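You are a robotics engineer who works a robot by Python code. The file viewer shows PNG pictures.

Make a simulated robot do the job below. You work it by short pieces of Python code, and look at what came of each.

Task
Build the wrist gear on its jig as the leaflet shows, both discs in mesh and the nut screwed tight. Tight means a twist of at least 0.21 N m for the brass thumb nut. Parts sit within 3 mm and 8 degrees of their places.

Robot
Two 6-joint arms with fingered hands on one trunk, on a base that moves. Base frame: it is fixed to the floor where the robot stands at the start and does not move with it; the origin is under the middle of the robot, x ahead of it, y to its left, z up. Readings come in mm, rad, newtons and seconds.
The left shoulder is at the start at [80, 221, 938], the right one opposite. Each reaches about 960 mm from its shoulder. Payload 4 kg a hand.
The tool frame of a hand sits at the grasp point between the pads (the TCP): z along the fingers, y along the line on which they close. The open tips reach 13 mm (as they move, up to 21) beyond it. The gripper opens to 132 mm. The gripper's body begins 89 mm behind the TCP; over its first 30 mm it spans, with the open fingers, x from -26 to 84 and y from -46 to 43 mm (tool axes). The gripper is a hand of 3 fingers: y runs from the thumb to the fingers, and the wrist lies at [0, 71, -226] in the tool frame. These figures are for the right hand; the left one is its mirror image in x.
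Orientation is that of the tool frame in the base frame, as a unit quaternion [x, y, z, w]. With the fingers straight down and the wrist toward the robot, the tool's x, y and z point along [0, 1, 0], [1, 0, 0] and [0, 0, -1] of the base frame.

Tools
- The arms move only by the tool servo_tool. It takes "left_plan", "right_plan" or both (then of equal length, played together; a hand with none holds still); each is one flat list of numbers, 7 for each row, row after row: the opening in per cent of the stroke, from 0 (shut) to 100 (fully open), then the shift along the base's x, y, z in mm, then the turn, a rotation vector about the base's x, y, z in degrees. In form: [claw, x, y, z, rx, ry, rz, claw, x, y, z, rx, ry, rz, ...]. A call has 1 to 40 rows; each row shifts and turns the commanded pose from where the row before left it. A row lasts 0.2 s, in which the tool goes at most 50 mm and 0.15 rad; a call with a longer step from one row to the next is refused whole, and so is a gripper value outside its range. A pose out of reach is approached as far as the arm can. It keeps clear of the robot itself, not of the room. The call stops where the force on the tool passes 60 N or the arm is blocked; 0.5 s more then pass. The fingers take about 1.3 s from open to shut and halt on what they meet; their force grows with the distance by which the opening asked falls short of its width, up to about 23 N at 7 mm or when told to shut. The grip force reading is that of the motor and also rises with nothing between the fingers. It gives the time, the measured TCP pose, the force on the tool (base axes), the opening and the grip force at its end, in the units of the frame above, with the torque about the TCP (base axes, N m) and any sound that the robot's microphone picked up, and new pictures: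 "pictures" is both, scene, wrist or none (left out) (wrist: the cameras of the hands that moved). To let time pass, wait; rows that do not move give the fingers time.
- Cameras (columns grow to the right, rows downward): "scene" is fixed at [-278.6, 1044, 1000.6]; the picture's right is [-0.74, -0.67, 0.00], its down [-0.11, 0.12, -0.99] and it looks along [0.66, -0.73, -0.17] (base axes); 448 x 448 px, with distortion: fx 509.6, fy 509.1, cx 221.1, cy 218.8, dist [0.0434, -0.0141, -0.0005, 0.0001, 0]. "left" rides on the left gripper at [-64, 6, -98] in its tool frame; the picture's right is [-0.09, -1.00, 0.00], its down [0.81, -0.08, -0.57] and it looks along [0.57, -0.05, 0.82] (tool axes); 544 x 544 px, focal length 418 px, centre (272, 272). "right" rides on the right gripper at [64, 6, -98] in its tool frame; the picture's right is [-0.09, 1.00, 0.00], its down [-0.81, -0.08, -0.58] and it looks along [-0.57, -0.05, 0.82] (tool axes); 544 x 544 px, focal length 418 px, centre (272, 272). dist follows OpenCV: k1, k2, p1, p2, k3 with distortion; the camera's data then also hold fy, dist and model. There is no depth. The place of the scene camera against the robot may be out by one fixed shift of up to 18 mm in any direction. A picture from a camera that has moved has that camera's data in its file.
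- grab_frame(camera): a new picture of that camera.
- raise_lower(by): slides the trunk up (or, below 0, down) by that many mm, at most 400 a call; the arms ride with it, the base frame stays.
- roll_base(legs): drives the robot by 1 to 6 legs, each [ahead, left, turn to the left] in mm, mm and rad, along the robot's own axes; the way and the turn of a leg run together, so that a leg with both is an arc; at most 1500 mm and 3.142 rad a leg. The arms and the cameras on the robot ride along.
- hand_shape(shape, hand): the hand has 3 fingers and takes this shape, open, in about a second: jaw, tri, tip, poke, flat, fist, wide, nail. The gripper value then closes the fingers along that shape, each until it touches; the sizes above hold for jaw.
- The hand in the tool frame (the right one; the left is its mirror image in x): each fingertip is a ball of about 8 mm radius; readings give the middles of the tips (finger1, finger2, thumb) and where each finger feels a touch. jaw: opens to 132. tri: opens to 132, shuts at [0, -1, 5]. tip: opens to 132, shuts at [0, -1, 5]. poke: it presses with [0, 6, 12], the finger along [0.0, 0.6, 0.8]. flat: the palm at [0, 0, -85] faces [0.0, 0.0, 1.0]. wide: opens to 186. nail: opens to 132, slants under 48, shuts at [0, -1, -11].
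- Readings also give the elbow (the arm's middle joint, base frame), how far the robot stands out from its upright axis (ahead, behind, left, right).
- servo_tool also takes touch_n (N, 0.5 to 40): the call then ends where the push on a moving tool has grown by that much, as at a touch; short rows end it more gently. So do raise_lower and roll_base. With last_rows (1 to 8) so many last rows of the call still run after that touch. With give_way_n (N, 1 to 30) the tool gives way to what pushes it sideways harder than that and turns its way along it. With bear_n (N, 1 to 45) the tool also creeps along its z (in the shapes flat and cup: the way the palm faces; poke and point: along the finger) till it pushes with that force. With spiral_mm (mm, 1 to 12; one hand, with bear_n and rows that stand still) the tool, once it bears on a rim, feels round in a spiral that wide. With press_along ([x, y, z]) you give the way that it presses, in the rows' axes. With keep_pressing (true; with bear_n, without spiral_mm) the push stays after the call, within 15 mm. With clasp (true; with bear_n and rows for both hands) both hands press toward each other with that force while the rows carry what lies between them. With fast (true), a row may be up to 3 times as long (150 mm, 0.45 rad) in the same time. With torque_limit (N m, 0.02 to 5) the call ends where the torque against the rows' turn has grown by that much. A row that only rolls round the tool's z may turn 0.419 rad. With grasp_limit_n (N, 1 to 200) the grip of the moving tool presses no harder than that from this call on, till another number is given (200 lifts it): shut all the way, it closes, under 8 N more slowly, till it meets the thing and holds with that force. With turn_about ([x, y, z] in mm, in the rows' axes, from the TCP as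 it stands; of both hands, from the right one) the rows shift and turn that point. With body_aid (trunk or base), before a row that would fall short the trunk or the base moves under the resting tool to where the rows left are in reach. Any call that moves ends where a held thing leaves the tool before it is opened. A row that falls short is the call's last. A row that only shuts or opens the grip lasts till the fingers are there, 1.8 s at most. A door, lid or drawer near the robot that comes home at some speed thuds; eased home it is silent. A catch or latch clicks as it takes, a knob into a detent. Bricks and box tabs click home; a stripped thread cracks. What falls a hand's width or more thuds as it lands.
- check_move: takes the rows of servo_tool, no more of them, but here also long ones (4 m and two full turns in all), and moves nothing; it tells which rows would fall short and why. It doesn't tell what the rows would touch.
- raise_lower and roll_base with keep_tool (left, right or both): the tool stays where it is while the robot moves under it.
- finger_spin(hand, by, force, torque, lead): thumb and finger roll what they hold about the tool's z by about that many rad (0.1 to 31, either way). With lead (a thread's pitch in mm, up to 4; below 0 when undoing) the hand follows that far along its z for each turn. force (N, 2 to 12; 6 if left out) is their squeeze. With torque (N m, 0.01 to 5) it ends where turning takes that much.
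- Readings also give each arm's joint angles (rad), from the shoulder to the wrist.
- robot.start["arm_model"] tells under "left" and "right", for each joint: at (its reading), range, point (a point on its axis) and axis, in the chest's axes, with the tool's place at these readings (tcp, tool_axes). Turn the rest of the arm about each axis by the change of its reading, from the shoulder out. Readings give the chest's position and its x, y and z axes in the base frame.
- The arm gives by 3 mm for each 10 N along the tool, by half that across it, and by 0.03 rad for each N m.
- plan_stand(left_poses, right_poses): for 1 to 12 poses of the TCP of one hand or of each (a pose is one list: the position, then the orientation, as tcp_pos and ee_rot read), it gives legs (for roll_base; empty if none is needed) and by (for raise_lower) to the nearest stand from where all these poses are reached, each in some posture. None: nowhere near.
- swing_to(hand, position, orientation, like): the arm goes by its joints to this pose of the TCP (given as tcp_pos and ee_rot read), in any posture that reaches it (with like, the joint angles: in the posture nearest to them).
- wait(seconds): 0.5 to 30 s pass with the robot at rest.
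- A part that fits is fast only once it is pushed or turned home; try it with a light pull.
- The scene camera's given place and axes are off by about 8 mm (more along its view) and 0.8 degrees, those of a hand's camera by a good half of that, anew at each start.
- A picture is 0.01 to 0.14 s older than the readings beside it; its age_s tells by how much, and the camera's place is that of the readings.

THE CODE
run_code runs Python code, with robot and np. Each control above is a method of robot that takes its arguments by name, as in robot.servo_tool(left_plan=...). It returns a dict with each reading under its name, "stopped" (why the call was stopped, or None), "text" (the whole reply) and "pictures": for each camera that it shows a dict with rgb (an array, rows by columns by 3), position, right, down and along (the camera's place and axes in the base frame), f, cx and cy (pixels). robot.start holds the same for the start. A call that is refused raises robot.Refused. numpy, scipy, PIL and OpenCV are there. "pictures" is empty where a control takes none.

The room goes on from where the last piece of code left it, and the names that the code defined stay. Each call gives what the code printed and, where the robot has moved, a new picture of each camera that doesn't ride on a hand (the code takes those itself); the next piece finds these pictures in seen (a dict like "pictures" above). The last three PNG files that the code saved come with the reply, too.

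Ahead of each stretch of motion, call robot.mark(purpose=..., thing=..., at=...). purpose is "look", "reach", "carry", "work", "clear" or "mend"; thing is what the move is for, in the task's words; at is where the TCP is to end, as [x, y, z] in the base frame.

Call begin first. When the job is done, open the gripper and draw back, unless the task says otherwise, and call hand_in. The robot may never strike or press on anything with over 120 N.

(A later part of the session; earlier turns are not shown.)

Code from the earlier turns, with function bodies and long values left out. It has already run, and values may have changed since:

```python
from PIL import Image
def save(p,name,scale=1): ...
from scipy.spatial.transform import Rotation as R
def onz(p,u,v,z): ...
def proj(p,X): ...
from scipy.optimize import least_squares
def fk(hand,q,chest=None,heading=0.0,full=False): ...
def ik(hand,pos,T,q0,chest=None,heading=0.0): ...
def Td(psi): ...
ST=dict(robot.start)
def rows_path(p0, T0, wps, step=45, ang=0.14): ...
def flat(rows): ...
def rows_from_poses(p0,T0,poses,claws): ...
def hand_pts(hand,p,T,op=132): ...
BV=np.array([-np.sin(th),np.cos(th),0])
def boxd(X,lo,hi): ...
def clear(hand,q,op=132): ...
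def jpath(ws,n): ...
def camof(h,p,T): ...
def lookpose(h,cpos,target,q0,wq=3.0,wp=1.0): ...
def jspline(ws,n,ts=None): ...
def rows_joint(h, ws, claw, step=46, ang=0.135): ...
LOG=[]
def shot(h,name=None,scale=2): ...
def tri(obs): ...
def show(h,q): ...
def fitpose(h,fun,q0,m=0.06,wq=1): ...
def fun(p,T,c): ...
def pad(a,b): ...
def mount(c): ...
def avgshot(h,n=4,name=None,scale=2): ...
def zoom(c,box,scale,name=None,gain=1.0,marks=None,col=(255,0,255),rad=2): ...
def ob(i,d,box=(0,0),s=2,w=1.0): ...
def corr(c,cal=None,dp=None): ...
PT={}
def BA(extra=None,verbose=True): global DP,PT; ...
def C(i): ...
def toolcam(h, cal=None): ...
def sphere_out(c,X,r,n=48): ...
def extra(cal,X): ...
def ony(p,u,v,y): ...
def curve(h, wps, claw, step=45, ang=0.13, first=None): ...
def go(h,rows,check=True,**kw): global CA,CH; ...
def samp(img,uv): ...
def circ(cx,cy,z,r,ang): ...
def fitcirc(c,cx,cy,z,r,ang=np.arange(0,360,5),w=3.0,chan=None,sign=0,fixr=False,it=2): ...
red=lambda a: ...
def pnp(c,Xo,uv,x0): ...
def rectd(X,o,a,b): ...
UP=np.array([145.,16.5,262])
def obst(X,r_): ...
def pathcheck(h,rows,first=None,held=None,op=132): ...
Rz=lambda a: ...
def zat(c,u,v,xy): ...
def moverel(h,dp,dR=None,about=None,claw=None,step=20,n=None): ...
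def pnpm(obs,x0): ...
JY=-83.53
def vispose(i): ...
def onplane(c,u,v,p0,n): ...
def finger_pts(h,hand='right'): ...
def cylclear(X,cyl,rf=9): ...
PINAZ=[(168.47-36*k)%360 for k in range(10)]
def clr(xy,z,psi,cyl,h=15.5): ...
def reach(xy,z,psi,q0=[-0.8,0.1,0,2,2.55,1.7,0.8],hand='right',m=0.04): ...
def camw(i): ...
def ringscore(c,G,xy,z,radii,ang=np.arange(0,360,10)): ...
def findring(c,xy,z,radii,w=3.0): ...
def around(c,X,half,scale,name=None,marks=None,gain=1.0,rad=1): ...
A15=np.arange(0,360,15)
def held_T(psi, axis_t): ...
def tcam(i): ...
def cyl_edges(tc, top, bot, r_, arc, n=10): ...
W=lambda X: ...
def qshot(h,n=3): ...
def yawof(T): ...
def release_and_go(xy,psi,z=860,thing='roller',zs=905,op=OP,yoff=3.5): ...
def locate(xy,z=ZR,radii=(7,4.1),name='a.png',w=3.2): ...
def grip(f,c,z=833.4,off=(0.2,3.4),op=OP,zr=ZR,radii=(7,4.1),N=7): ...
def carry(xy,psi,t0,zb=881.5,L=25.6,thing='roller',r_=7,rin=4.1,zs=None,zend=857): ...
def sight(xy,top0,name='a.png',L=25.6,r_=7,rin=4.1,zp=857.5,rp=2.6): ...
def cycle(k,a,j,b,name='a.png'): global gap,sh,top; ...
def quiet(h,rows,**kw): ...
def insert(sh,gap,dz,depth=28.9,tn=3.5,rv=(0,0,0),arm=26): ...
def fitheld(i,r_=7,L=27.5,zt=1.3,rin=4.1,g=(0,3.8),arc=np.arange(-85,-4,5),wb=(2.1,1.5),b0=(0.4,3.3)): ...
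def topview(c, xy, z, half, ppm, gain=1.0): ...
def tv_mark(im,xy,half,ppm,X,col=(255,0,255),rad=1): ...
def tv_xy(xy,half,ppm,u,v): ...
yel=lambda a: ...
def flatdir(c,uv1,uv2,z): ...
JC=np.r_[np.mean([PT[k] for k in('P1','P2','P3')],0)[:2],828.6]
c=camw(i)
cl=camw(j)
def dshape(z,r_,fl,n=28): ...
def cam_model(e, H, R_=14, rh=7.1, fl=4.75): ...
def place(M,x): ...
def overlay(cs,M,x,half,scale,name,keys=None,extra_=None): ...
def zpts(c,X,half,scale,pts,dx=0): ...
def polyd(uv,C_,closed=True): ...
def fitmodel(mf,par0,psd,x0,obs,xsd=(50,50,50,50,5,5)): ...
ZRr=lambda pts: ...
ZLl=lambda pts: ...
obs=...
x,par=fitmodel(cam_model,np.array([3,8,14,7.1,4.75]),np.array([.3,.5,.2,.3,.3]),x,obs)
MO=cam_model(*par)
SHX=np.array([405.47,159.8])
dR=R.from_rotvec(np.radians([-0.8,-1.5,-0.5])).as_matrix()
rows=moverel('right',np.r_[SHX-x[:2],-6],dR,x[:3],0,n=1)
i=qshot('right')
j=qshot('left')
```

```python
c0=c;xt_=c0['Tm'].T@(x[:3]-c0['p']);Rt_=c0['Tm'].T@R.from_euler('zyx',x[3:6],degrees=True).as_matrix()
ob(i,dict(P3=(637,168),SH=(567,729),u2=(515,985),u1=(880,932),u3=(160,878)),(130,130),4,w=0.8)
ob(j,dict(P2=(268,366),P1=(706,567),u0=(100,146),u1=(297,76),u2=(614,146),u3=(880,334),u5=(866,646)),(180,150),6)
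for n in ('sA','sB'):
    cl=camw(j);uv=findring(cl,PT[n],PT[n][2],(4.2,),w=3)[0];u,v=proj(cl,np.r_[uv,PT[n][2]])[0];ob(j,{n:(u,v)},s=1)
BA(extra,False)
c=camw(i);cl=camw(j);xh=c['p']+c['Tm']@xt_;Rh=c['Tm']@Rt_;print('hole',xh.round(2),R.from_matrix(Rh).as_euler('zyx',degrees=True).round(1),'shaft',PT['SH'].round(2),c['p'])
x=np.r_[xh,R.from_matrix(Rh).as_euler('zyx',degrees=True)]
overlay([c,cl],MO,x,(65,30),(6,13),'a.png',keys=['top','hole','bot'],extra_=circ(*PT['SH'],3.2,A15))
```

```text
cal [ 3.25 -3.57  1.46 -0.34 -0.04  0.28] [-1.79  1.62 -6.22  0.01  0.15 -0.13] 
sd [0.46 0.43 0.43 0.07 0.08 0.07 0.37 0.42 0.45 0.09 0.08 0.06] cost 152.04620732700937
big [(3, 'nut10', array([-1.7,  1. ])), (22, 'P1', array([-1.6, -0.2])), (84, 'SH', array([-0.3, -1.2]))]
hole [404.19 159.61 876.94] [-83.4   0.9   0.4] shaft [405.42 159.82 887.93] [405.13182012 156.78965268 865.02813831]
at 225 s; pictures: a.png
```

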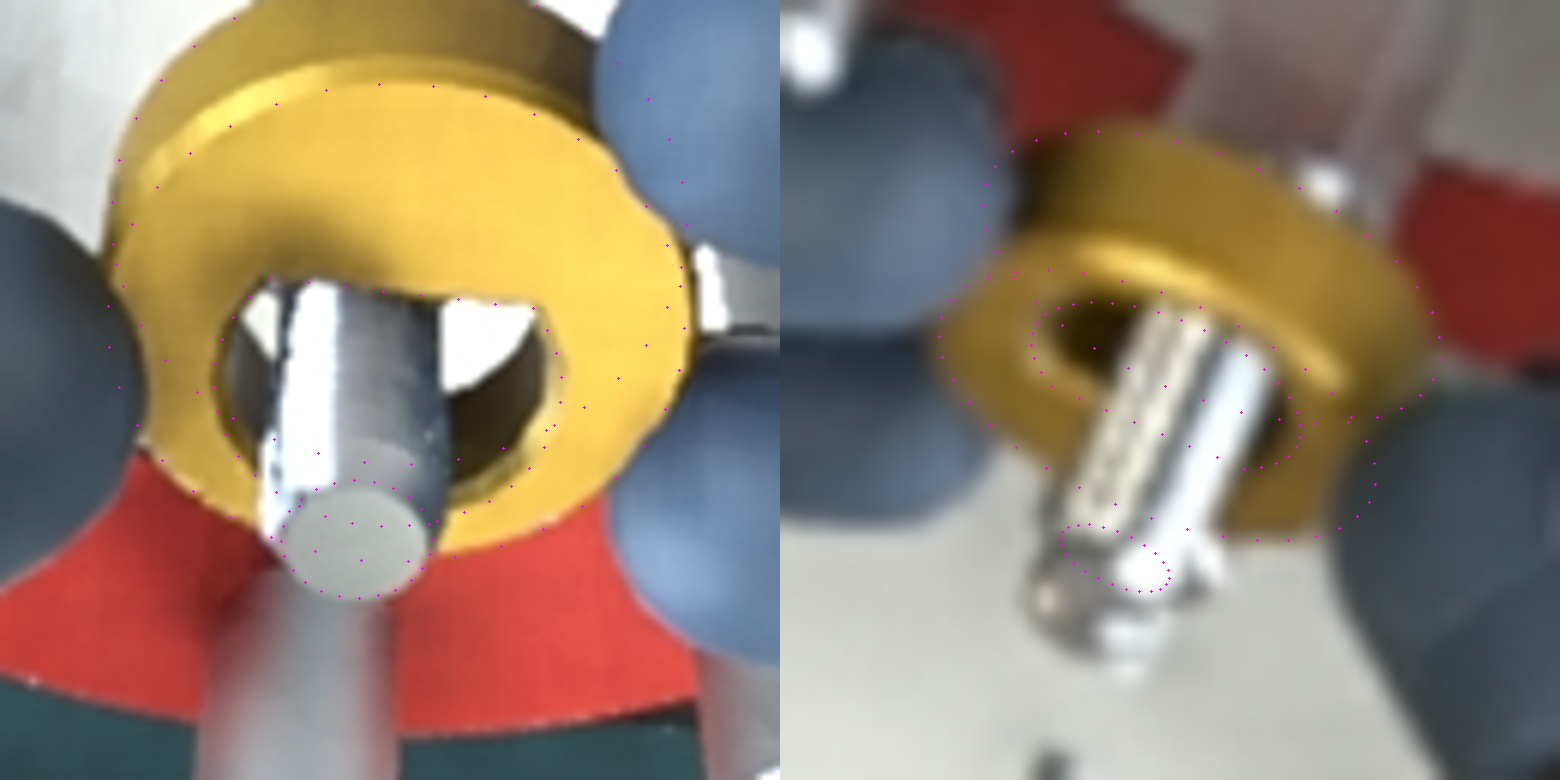

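```python
r=go('right',[[0,1.25,0.25,-1,0,0,0]]+[[0,0,0,-1.5,0,0,0]]*5+[[0,0,0,-3,0,0,0]]*3,check=False,touch_n=3)
i=qshot('right');j=qshot('left');zoom(LOG[i],(130,130,430,400),4,'a.png');zoom(LOG[j],(180,130,340,300),6,'b.png');
```

```text
t 227.2 stopped None
  right pos [406.2 156.4 847.3] yaw 198.2 z [ 0.021 -0.012 -1.   ] F [1.9, -4.0, 2.5] M [0.07, -0.01, -0.06] open 22.2 gf 5.5 q [-0.96  0.18  0.    1.75  2.72  1.35  0.6 ]
   ['right_touch: [[8.5, 11.8, -8.3], [-8.7, 13.4, -8.1], [-0.9, -15.7, -12.4]]']
at 227 s; pictures: scene, a.png, b.png
```

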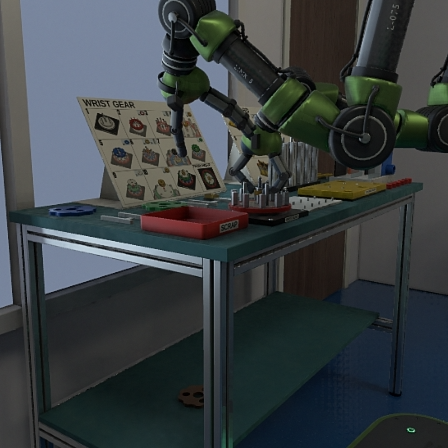

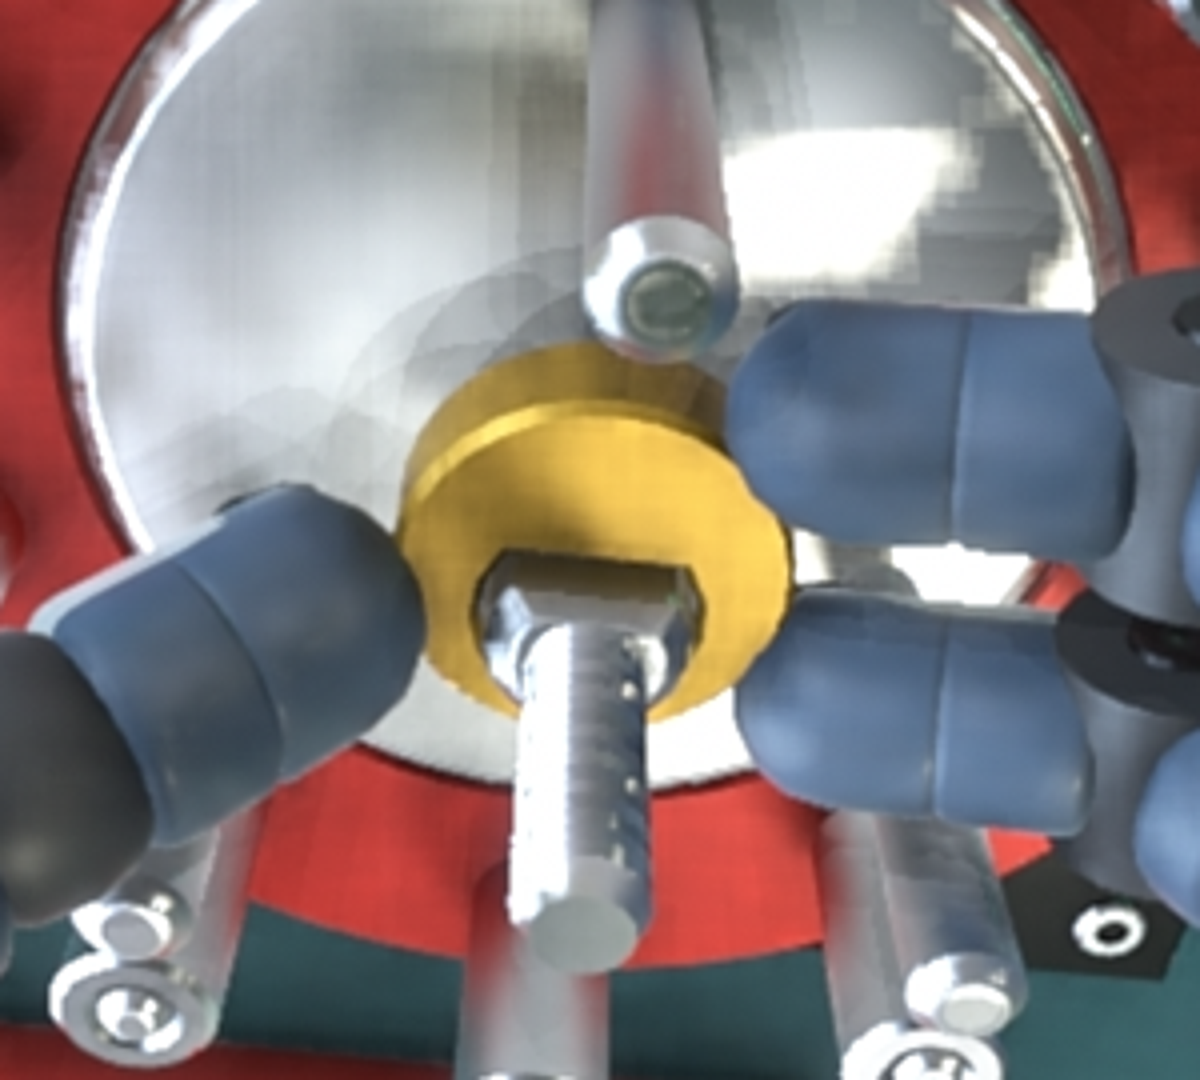

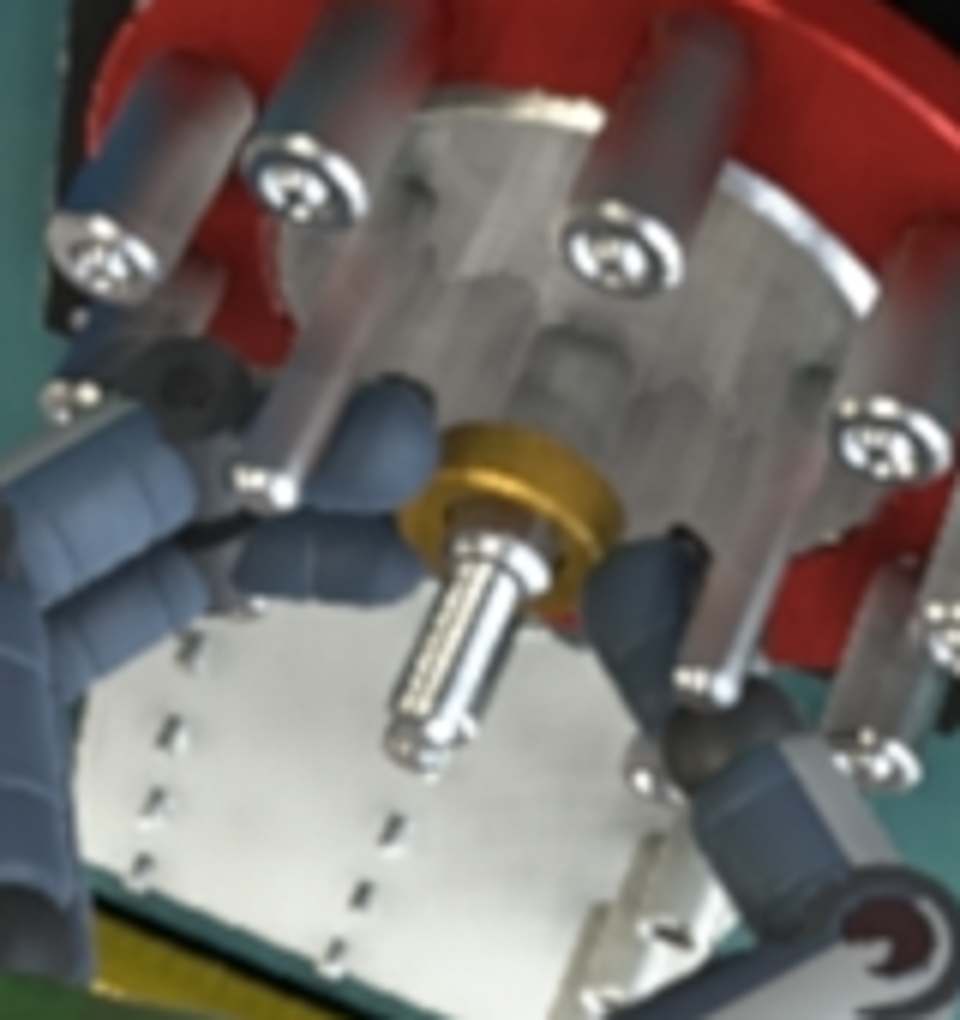

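```python
robot.mark(purpose='clear',thing='orange cam',at=[406,156,900])
r=go('right',[[0,0.3,-0.6,1.5,0,0,0],[24,0,0,0,0,0,0]],check=False)
r=go('right',[[24,0,0,10,0,0,0],[24,0,0,20,0,0,0],[24,0,0,22,0,0,0]],check=False)
i=qshot('right');j=qshot('left');save(LOG[i],'a.png',2);zoom(LOG[j],(180,110,350,300),6,'b.png');
```

```text
t 228.3 stopped None
  right pos [406.2 156.3 847.7] yaw 198.2 z [ 0.019 -0.014 -1.   ] F [-0.4, -0.4, -1.0] M [0.03, -0.01, -0.03] open 31.0 gf 0.0 q [-0.96  0.18  0.    1.75  2.72  1.35  0.6 ]
   ['right_touch: [-, -, [-8.2, -30.9, -18.9]]']
t 229.6 stopped None
  right pos [407.  157.9 899.4] yaw 198.4 z [ 0.019 -0.014 -1.   ] F [0.2, 0.1, 0.2] M [-0.03, 0.02, 0.01] open 30.8 gf 0.0 q [-0.96  0.22  0.    1.85  2.72  1.48  0.54]
at 230 s; pictures: scene, a.png, b.png
```

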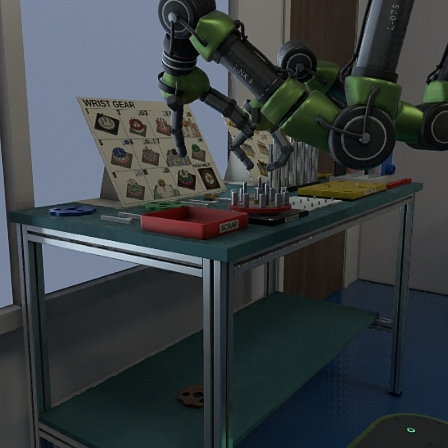

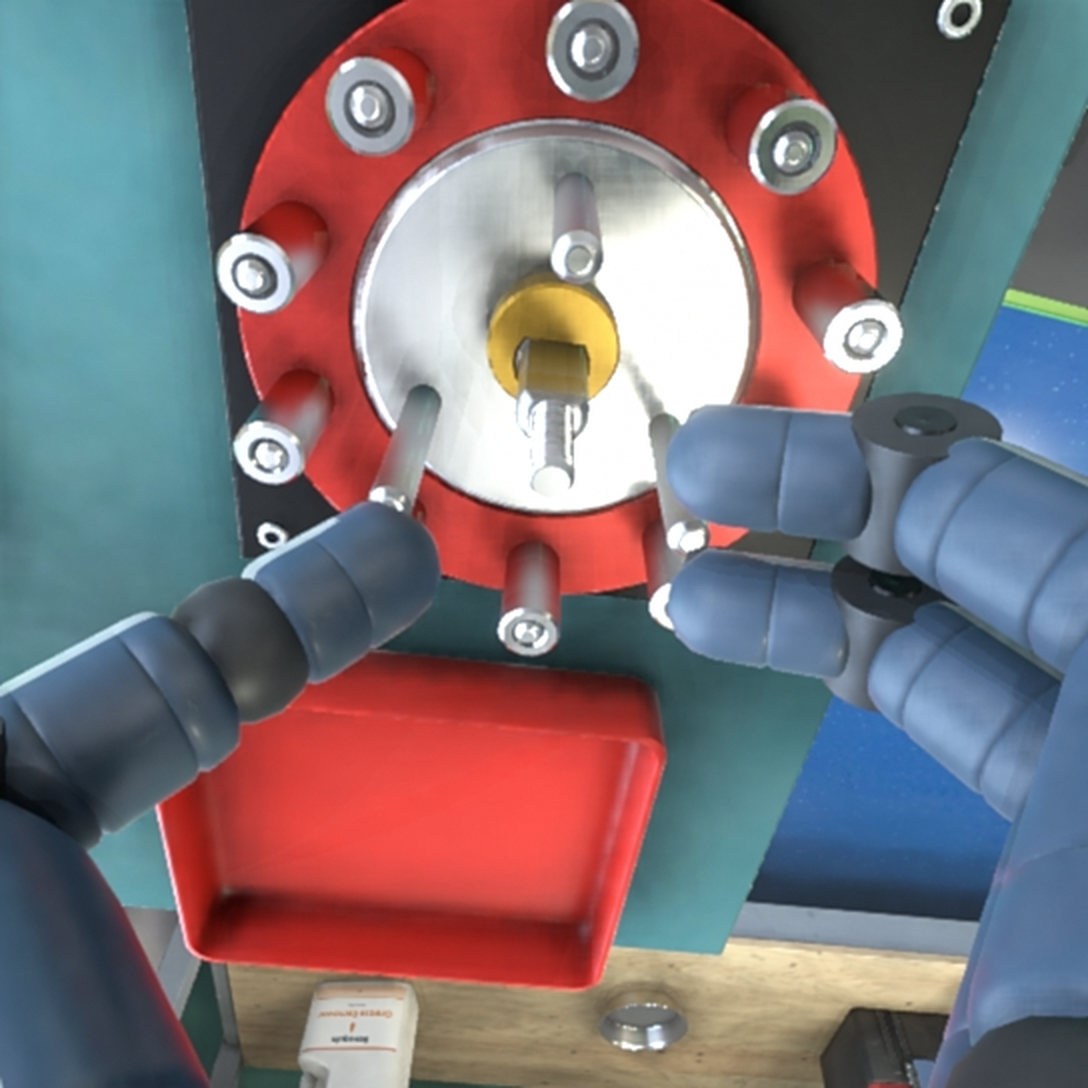

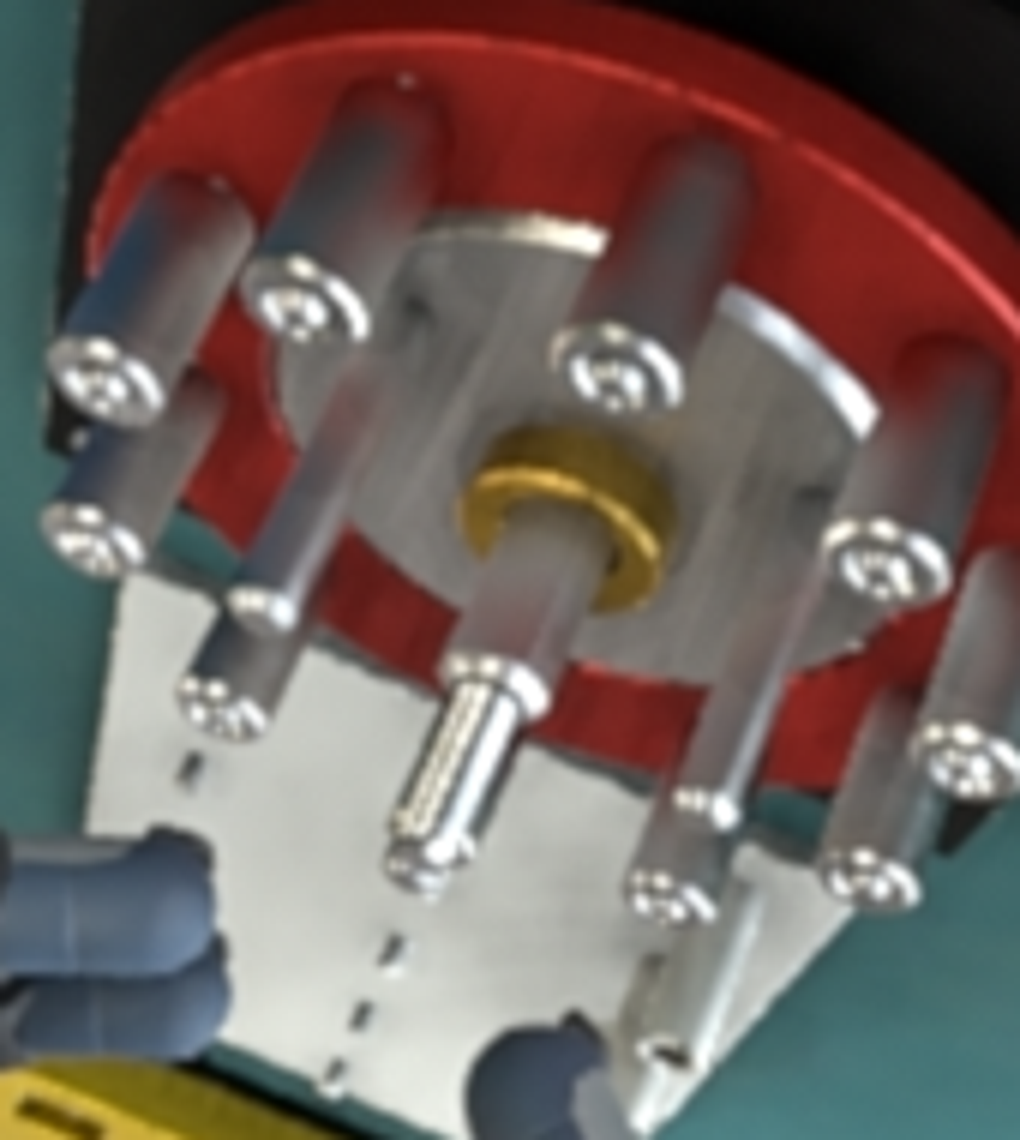

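```python
ob(i,dict(u7=(592,48),u6=(369,104),u5=(253,276),u4=(267,456),u8=(793,150),u9=(864,339),u2=(528,634),P3=(579,261),sD=(959,16),sB=(271,535),P2=(687,539),SH=(552,481)))
BA(extra,False)
JC=np.r_[np.mean([PT[k] for k in('P1','P2','P3')],0)[:2],828.6]
print(JC,[(np.linalg.norm((PT[k]-JC)[:2]).round(2),(np.degrees(np.arctan2(*(PT[k]-JC)[1::-1]))%120).round(2)) for k in('P1','P2','P3')])
def ringfit(c,d,z=858):
    X=np.array([onz(c,u/2,v/2,z)[:2] for u,v in d.values()]);az=np.array([PINAZ[k] for k in d])
    f=lambda y:(y[:2]+y[3]*np.stack([np.cos(np.radians(az+y[2])),np.sin(np.radians(az+y[2]))],1)-X).ravel()
    s=least_squares(f,[405.5,159.8,0,58]);return s.x.round(2),np.abs(s.fun).max().round(2)
print(ringfit(camw(i),{7:(592,48),6:(369,104),5:(253,276),4:(267,456),8:(793,150),9:(864,339),2:(528,634)}))
print('P3 seen at',np.degrees(np.arctan2(*(onz(camw(i),579/2,261/2,876.4)-JC)[1::-1])))
g=topview(C(12),PT['grn'][:2],817,65,8);b=topview(C(0),PT['blue'][:2],809.5,65,8,1.3)
Image.fromarray(g).save('a.png');Image.fromarray(b).save('b.png');print(PT['grn'],PT['blue'])
```

```text
cal [ 3.2  -3.57  1.51 -0.34 -0.03  0.29] [-1.78  1.64 -6.23 -0.    0.14 -0.14] 
sd [0.46 0.43 0.43 0.07 0.08 0.07 0.37 0.41 0.44 0.08 0.08 0.06] cost 164.53054213413768
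big [(3, 'nut10', array([-1.7,  1. ])), (22, 'P1', array([-1.6, -0.2])), (84, 'SH', array([-0.1, -1.6]))]
[405.50278024 159.54926732 828.6       ] [(np.float64(32.16), np.float64(36.44)), (np.float64(32.04), np.float64(36.27)), (np.float64(32.18), np.float64(36.16))]
(array([405.43, 158.95,   1.22,  58.3 ]), np.float64(0.38))
P3 seen at -84.11943432274757
[609.01876481 253.16814381 817.16279376] [754.44378975 405.96821081 808.5741278 ]
at 230 s; pictures: a.png, b.png
```

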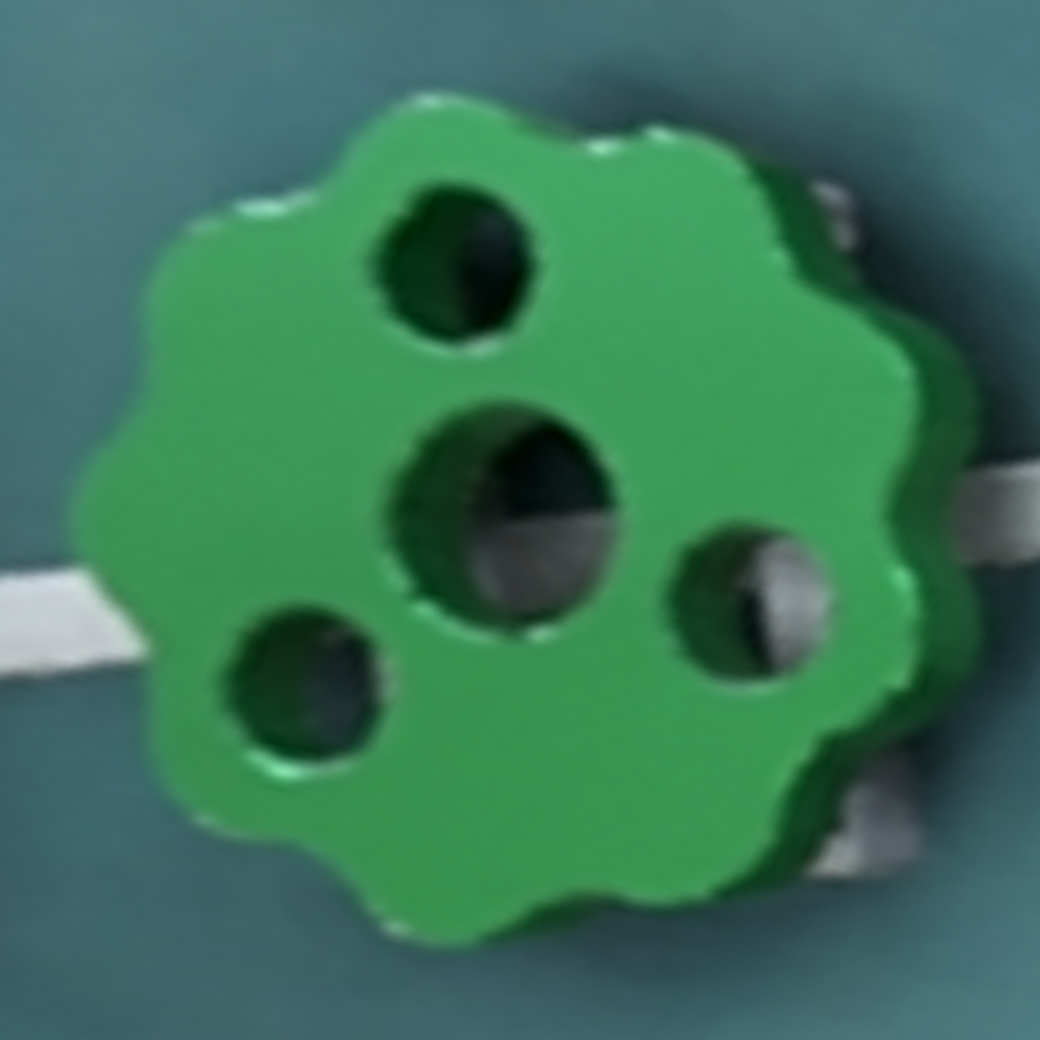

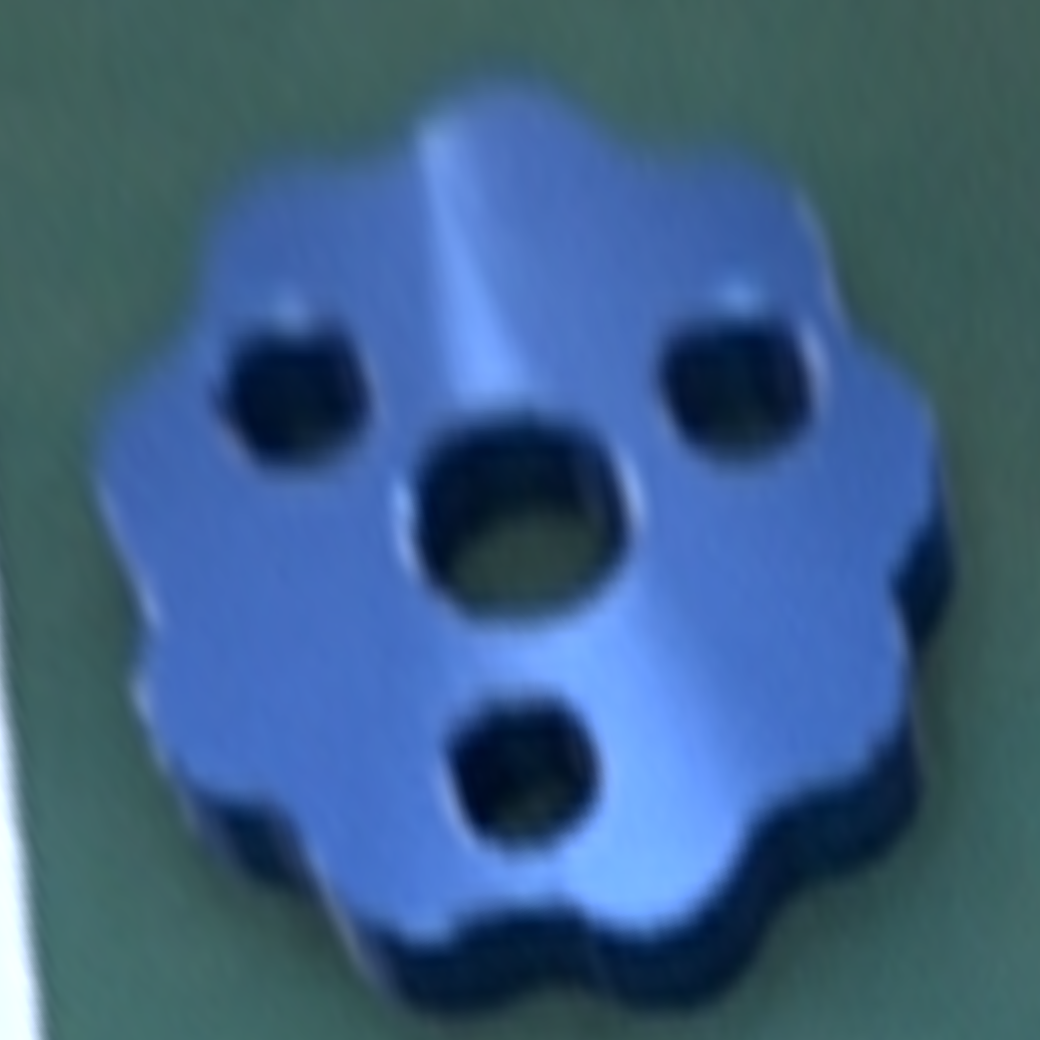

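```python
qR=np.array(ST['right_joint angles']);qL=np.array(ST['left_joint angles'])
def fun(p,T,c):
    uv=proj(c,[405.5,159.7,850])[0]
    return np.r_[0.5*(p[0]-430),p[1]+45,p[2]-885,0.3*(uv[0]-272),0.3*(uv[1]-300)]
qv=fitpose('right',fun,[-0.6,0,0,2,2.6,1.6,0.7],m=0.08);show('right',qv);print(proj(camof('right',*fk('right',qv)),[[405.5,159.7,850],[340,160,850],[470,160,850]]))
for p,ps in [((754,406,808),221.5),((754,406,880),221.5),((754,406,808),241.5),((754,406,808),201.5),((405.8,157,862),197.8),((405.8,157,905),197.8),((405.8,157,905),217.8),((600,370,830),215)]:
    q,e=ik('left',np.array(p,float),Td(ps),[0.2,0.4,0,1.3,0.2,-1.3,-2.5]);print(p,ps,q.round(2),round(e,1),obst(*hand_pts('left',np.array(p,float),Td(ps),125)))
```

```text
right [ 0.04 -0.46  0.    1.94  1.89 -0.92  1.49] tcp [430. -45. 885.] cam [ 425. -158.  914.] al [-0.    0.97 -0.23] z [ 0.5   0.73 -0.47] yaw 211 wr [ 287. -228.  929.] el [ -50. -214.  998.] clr -28
[[272.10829413 300.18746473]
 [314.17301909 373.40619731]
 [230.52340054 228.10677899]]
(754, 406, 808) 221.5 [ 0.22  0.84  0.    0.57 -0.44 -0.82 -2.43] 0.0 {'leaf': 29, 'chip': 604, 'rack': 464}
(754, 406, 880) 221.5 [ 0.22  0.78  0.    0.88 -0.37 -1.06 -2.56] 0.0 {'leaf': 24, 'chip': 610, 'rack': 479}
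(754, 406, 808) 241.5 [ 0.19  1.01  0.    0.21 -0.71 -0.87 -1.88] 2.1 {'leaf': 10, 'chip': 584, 'rack': 452}
(754, 406, 808) 201.5 [ 0.25  0.79  0.    0.66 -0.11 -0.76 -2.97] 0.0 {'leaf': 19, 'chip': 612, 'rack': 483}
(405.8, 157, 862) 197.8 [-0.33 -0.25  0.    2.25 -0.4  -1.42 -2.57] 0.0 {'leaf': 228, 'chip': 526, 'rack': 285}
(405.8, 157, 905) 197.8 [-0.33 -0.2   0.    2.34 -0.39 -1.56 -2.62] 0.0 {'leaf': 241, 'chip': 540, 'rack': 290}
(405.8, 157, 905) 217.8 [-0.38 -0.15  0.    2.3  -0.6  -1.72 -2.32] 0.0 {'leaf': 250, 'chip': 533, 'rack': 286}
(600, 370, 830) 215 [ 0.23  0.26  0.    1.59 -0.26 -1.2  -2.75] 0.0 {'leaf': 104, 'chip': 610, 'rack': 440}
at 230 s; pictures: none, as the robot has not moved
```

```python
import inspect
c=shot('scene','s.png',2)
i=qshot('left');save(LOG[i],'l.png',2)
j=qshot('right');save(LOG[j],'r.png',2)
print(i,j)
print({k:v for k,v in ST.items() if k not in('text','pictures')})
```

```text
shot 90 scene [-278.6 1044.  1000.6] [ 0.66 -0.73 -0.17]
91 92
{'stopped': None, 'time': 229.6, 'left_tcp_pos': [392.3, 321.3, 970.4], 'left_ee_rot': [0.786, -0.544, 0.113, 0.27], 'left_contact_force': [-0.5, -1.1, -0.5], 'left_ft_torque': [0.02, -0.02, 0.01], 'left_opening': 131.6, 'left_grasp_force': 0.1, 'left_shape': 'jaw', 'left_fingertips': [[-12.5, 73.7, 5.2], [11.8, 74.2, 5.7], [-0.7, -74.8, 3.6]], 'left_joint angles': [0.649, 0.056, 0.0, 2.248, 0.572, -1.95, -2.943], 'left_elbow': [128.1, 254.8, 981.9], 'right_tcp_pos': [407.0, 157.9, 899.4], 'right_ee_rot': [0.811, -0.585, 0.012, 0.0], 'right_contact_force': [0.2, 0.1, 0.2], 'right_ft_torque': [-0.03, 0.02, 0.01], 'right_opening': 30.8, 'right_grasp_force': 0.0, 'right_shape': 'nail', 'right_fingertips': [[11.9, 22.9, -10.4], [-11.5, 23.5, -11.1], [0.2, -25.1, -12.3]], 'right_joint angles':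 [-0.958, 0.22, 0.0, 1.852, 2.724, 1.48, 0.541], 'right_elbow': [150.3, -121.5, 994.2], 'trunk travel left (down, up)': [-604.0, 236.0], 'robot x, y, heading': [0.5, 0.2, 0.001], 'stands out': [482.0, 290.0, 486.0, 319.0], 'chest position': [3.5, 2.1, 1350.7], 'chest axes': [[1.0, 0.0, -0.0016], [0.0, 1.0, -0.0012], [0.0016, 0.0012, 1.0]], 'arm_model': {'left': {'at': [0.29967, 0.26389, 0.0, 1.57202, -0.23492, -2.00207, -0.32184], 'range': [[-1.8675, 1.8675], [-1.15192, 2.16421], [0.0, 0.0], [0.03491, 2.56563], [-2.86234, 2.86234], [-2.00713, 2.00713], [-3.00197, 3.00197]], 'point': [[77.1, 220.4, 104.1], [77.4, 220.4, 0.4], [105.7, 229.1, -108.1], [206.9, 260.3, -351.3], [317.3, 294.4, -358.9], [531.6, 360.6, -297.3], [515.9, 371.2, -364.7]], 'axis': [[-0.0028, -0.0004, 1.0], [0.2952, -0.9554, 0.0004], [0.0, 0.0, 0.0], [0.2952, -0.9554, 0.0004], [-0.9213, -0.2848, -0.2648], [0.346, -0.9111, -0.224], [0.2239, -0.1516, 0.9627]], 'slides': [False, False, False, False, False, False, False], 'tcp': [571.2, 400.6, -527.0], 'tool_axes': [[-0.0401, 0.9856, 0.1646], [0.8899, -0.0397, 0.4544], [0.4544, 0.1647, -0.8754]]}, 'right': {'at': [-0.06004, 1.34076, 0.0, 2.25043, -0.04224, 1.99613, 0.02862], 'range': [[-1.8675, 1.8675], [-1.15192, 2.16421], [0.0, 0.0], [0.03491, 2.56563], [-2.86234, 2.86234], [-2.00713, 2.00713], [-3.00197, 3.00197]], 'point': [[77.1, -221.3, 103.9], [77.4, -221.2, 0.3], [186.8, -214.7, -25.1], [450.6, -198.8, -47.3], [436.9, -199.7, 67.8], [335.4, -205.8, 276.9], [290.7, -205.8, 223.1]], 'axis': [[0.0028, 0.0004, -1.0], [0.0599, -0.9982, -0.0003], [0.0, 0.0, 0.0], [0.0599, -0.9982, -0.0003], [-0.4364, -0.0264, 0.8994], [0.022, -0.9996, -0.0187], [-0.6393, 0.0003, -0.769]], 'slides': [False, False, False, False, False, False, False], 'tcp': [265.8, -205.7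, 51.0], 'tool_axes': [[0.0, 1.0, 0.0004], [1.0, 0.0, 0.0046], [0.0046, 0.0004, -1.0]]}}, "left joints allow a turn about the tool's z of": [0.0, -0.175], "right joints allow a turn about the tool's z of": [1.047, -0.175], 'stopped in row 4 (right hand)': "the force on the tool changed by as much as was asked; the commanded pose now lies on the row's line, as far along as the tool got", 'right_touch': [None, None, [-8.2, -30.9, -18.9]], 'stopped in row 8 (right hand)': "the force on the tool changed by as much as was asked; the commanded pose now lies on the row's line, as far along as the tool got", 'left_mean force': [-0.01, 0.32, 0.11], 'right_mean force': [0.36, -0.3, 2.8], 'heard': 'thud', 'stopped in row 14 (right hand)': 'the held thing left the tool; the commanded pose is now the measured one', 'stopped in row 9 (right hand)': "the force on the tool changed by as much as was asked; the commanded pose now lies on the row's line, as far along as the tool got", 'stopped in row 7 (right hand)': "the force on the tool changed by as much as was asked; the commanded pose now lies on the row's line, as far along as the tool got"}
at 230 s; pictures: s.png, l.png, r.png
```

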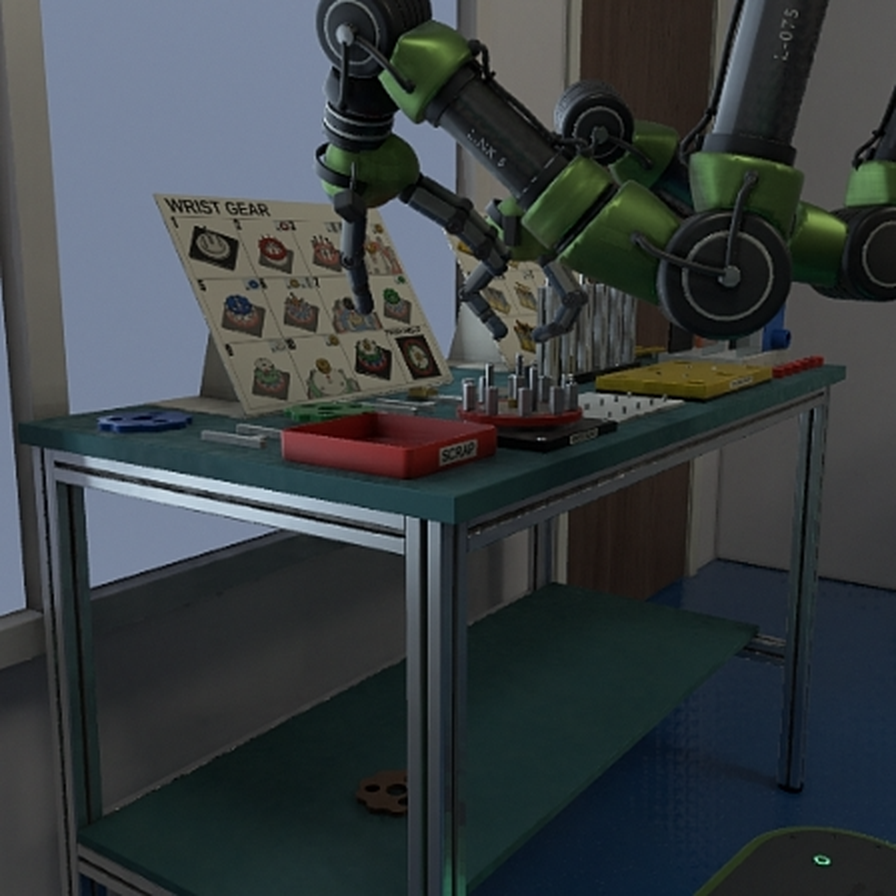

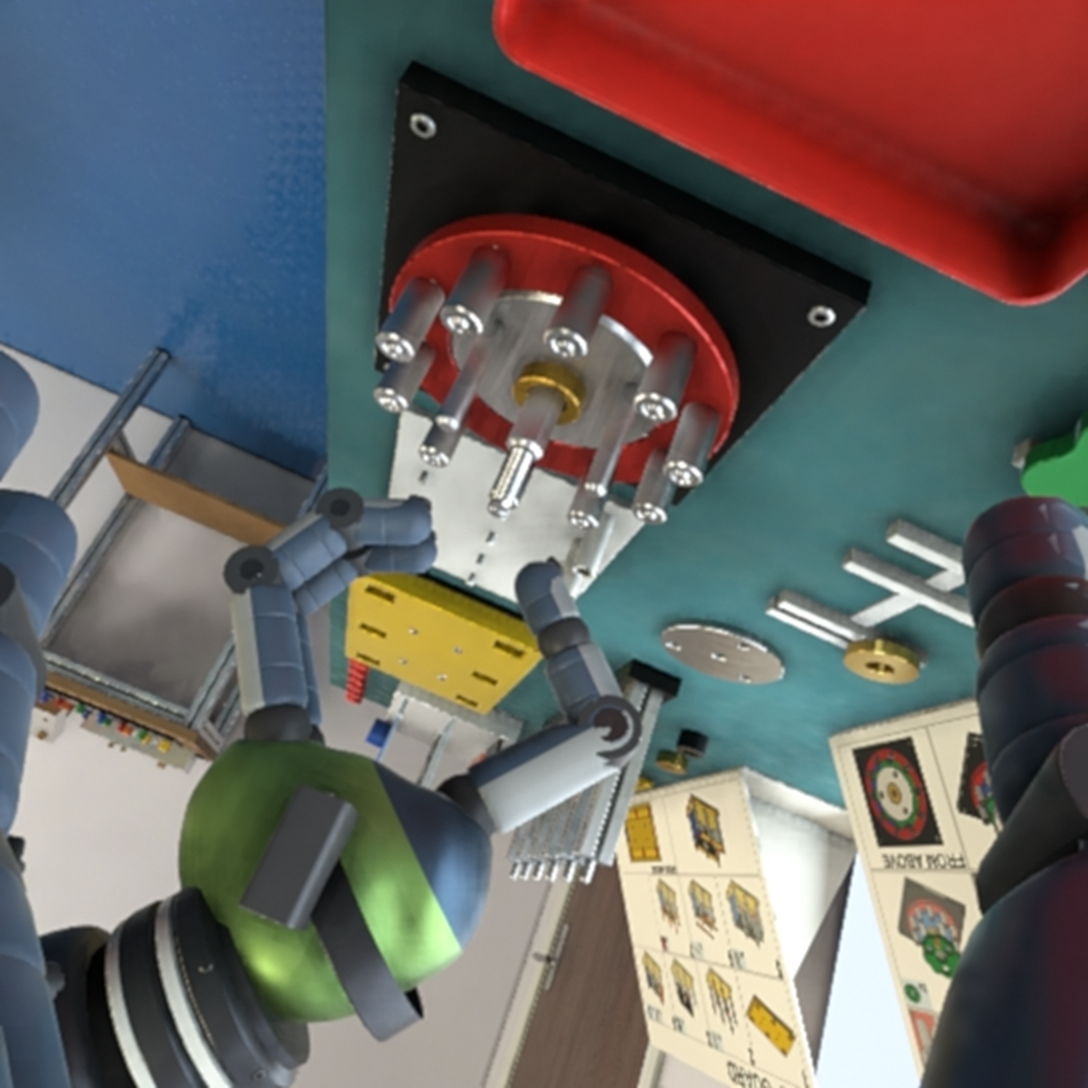

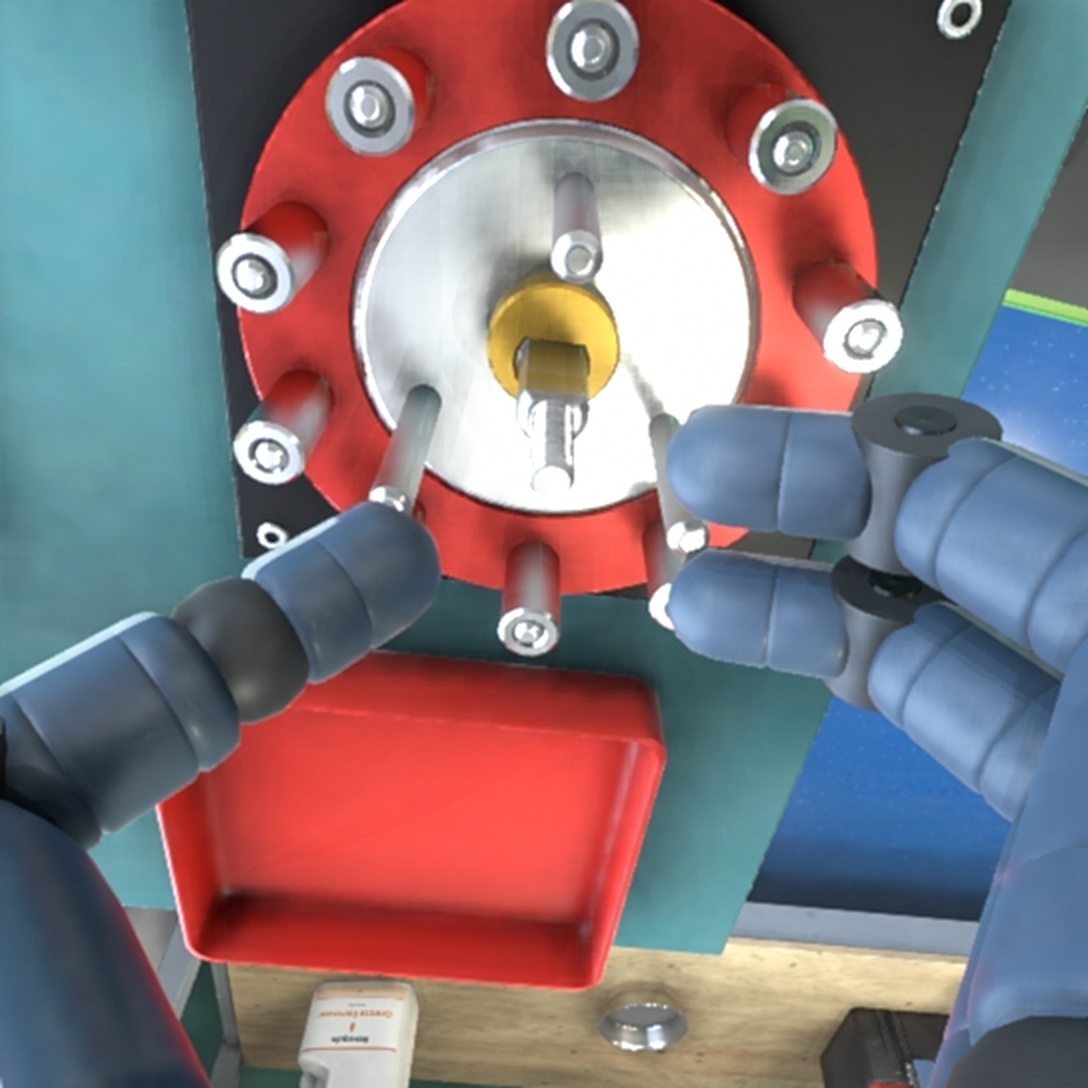

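```python
L0=np.array([740,-113,803.]);cen=L0+BV*210+UP*0.5
print(UP,BV)
sc=[]
for i,c in enumerate(LOG):
    if c.get('hand') is None: continue
    d=cen-np.array(c['position']);z=d@c['along']
    if z<50: continue
    uv=proj(c,cen)[0]
    if 0<uv[0]<544 and 0<uv[1]<544: sc.append((i,c['hand'],round(np.linalg.norm(d)),uv.round()))
print(sc)
import os;print([f for f in os.listdir('.') if f.endswith('png')])
```

```text
[145.   16.5 262. ] [-0.11320321  0.99357186  0.        ]
[(1, 'left', 386, array([327., 246.])), (3, 'right', 487, array([ 83., 492.])), (7, 'left', 491, array([535., 516.])), (9, 'left', 491, array([535., 516.])), (12, 'right', 319, array([ 85., 447.]))]
['r.png', 'a.png', 'c.png', 's.png', 'scene.png', 'l.png', 'left.png', 'b.png', 'right.png']
at 230 s; pictures: none, as the robot has not moved
```

```python
def leaf(i,ppm=3.2):
    c=C(i);un=UP/np.linalg.norm(UP);W,H=430,305
    a,b=np.meshgrid((np.arange(int(W*ppm))+.5)/ppm,(np.arange(int(H*ppm))+.5)/ppm)
    P_=L0+np.outer(425-a.ravel(),BV)+np.outer(H-b.ravel(),un)
    uv=proj(c,P_).reshape(*a.shape,2)
    return np.clip(samp(c['rgb'],uv),0,255).astype(np.uint8)
Image.fromarray(leaf(1)).save('a.png');Image.fromarray(leaf(12)).save('b.png')
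```

```text
at 230 s; pictures: a.png, b.png
```

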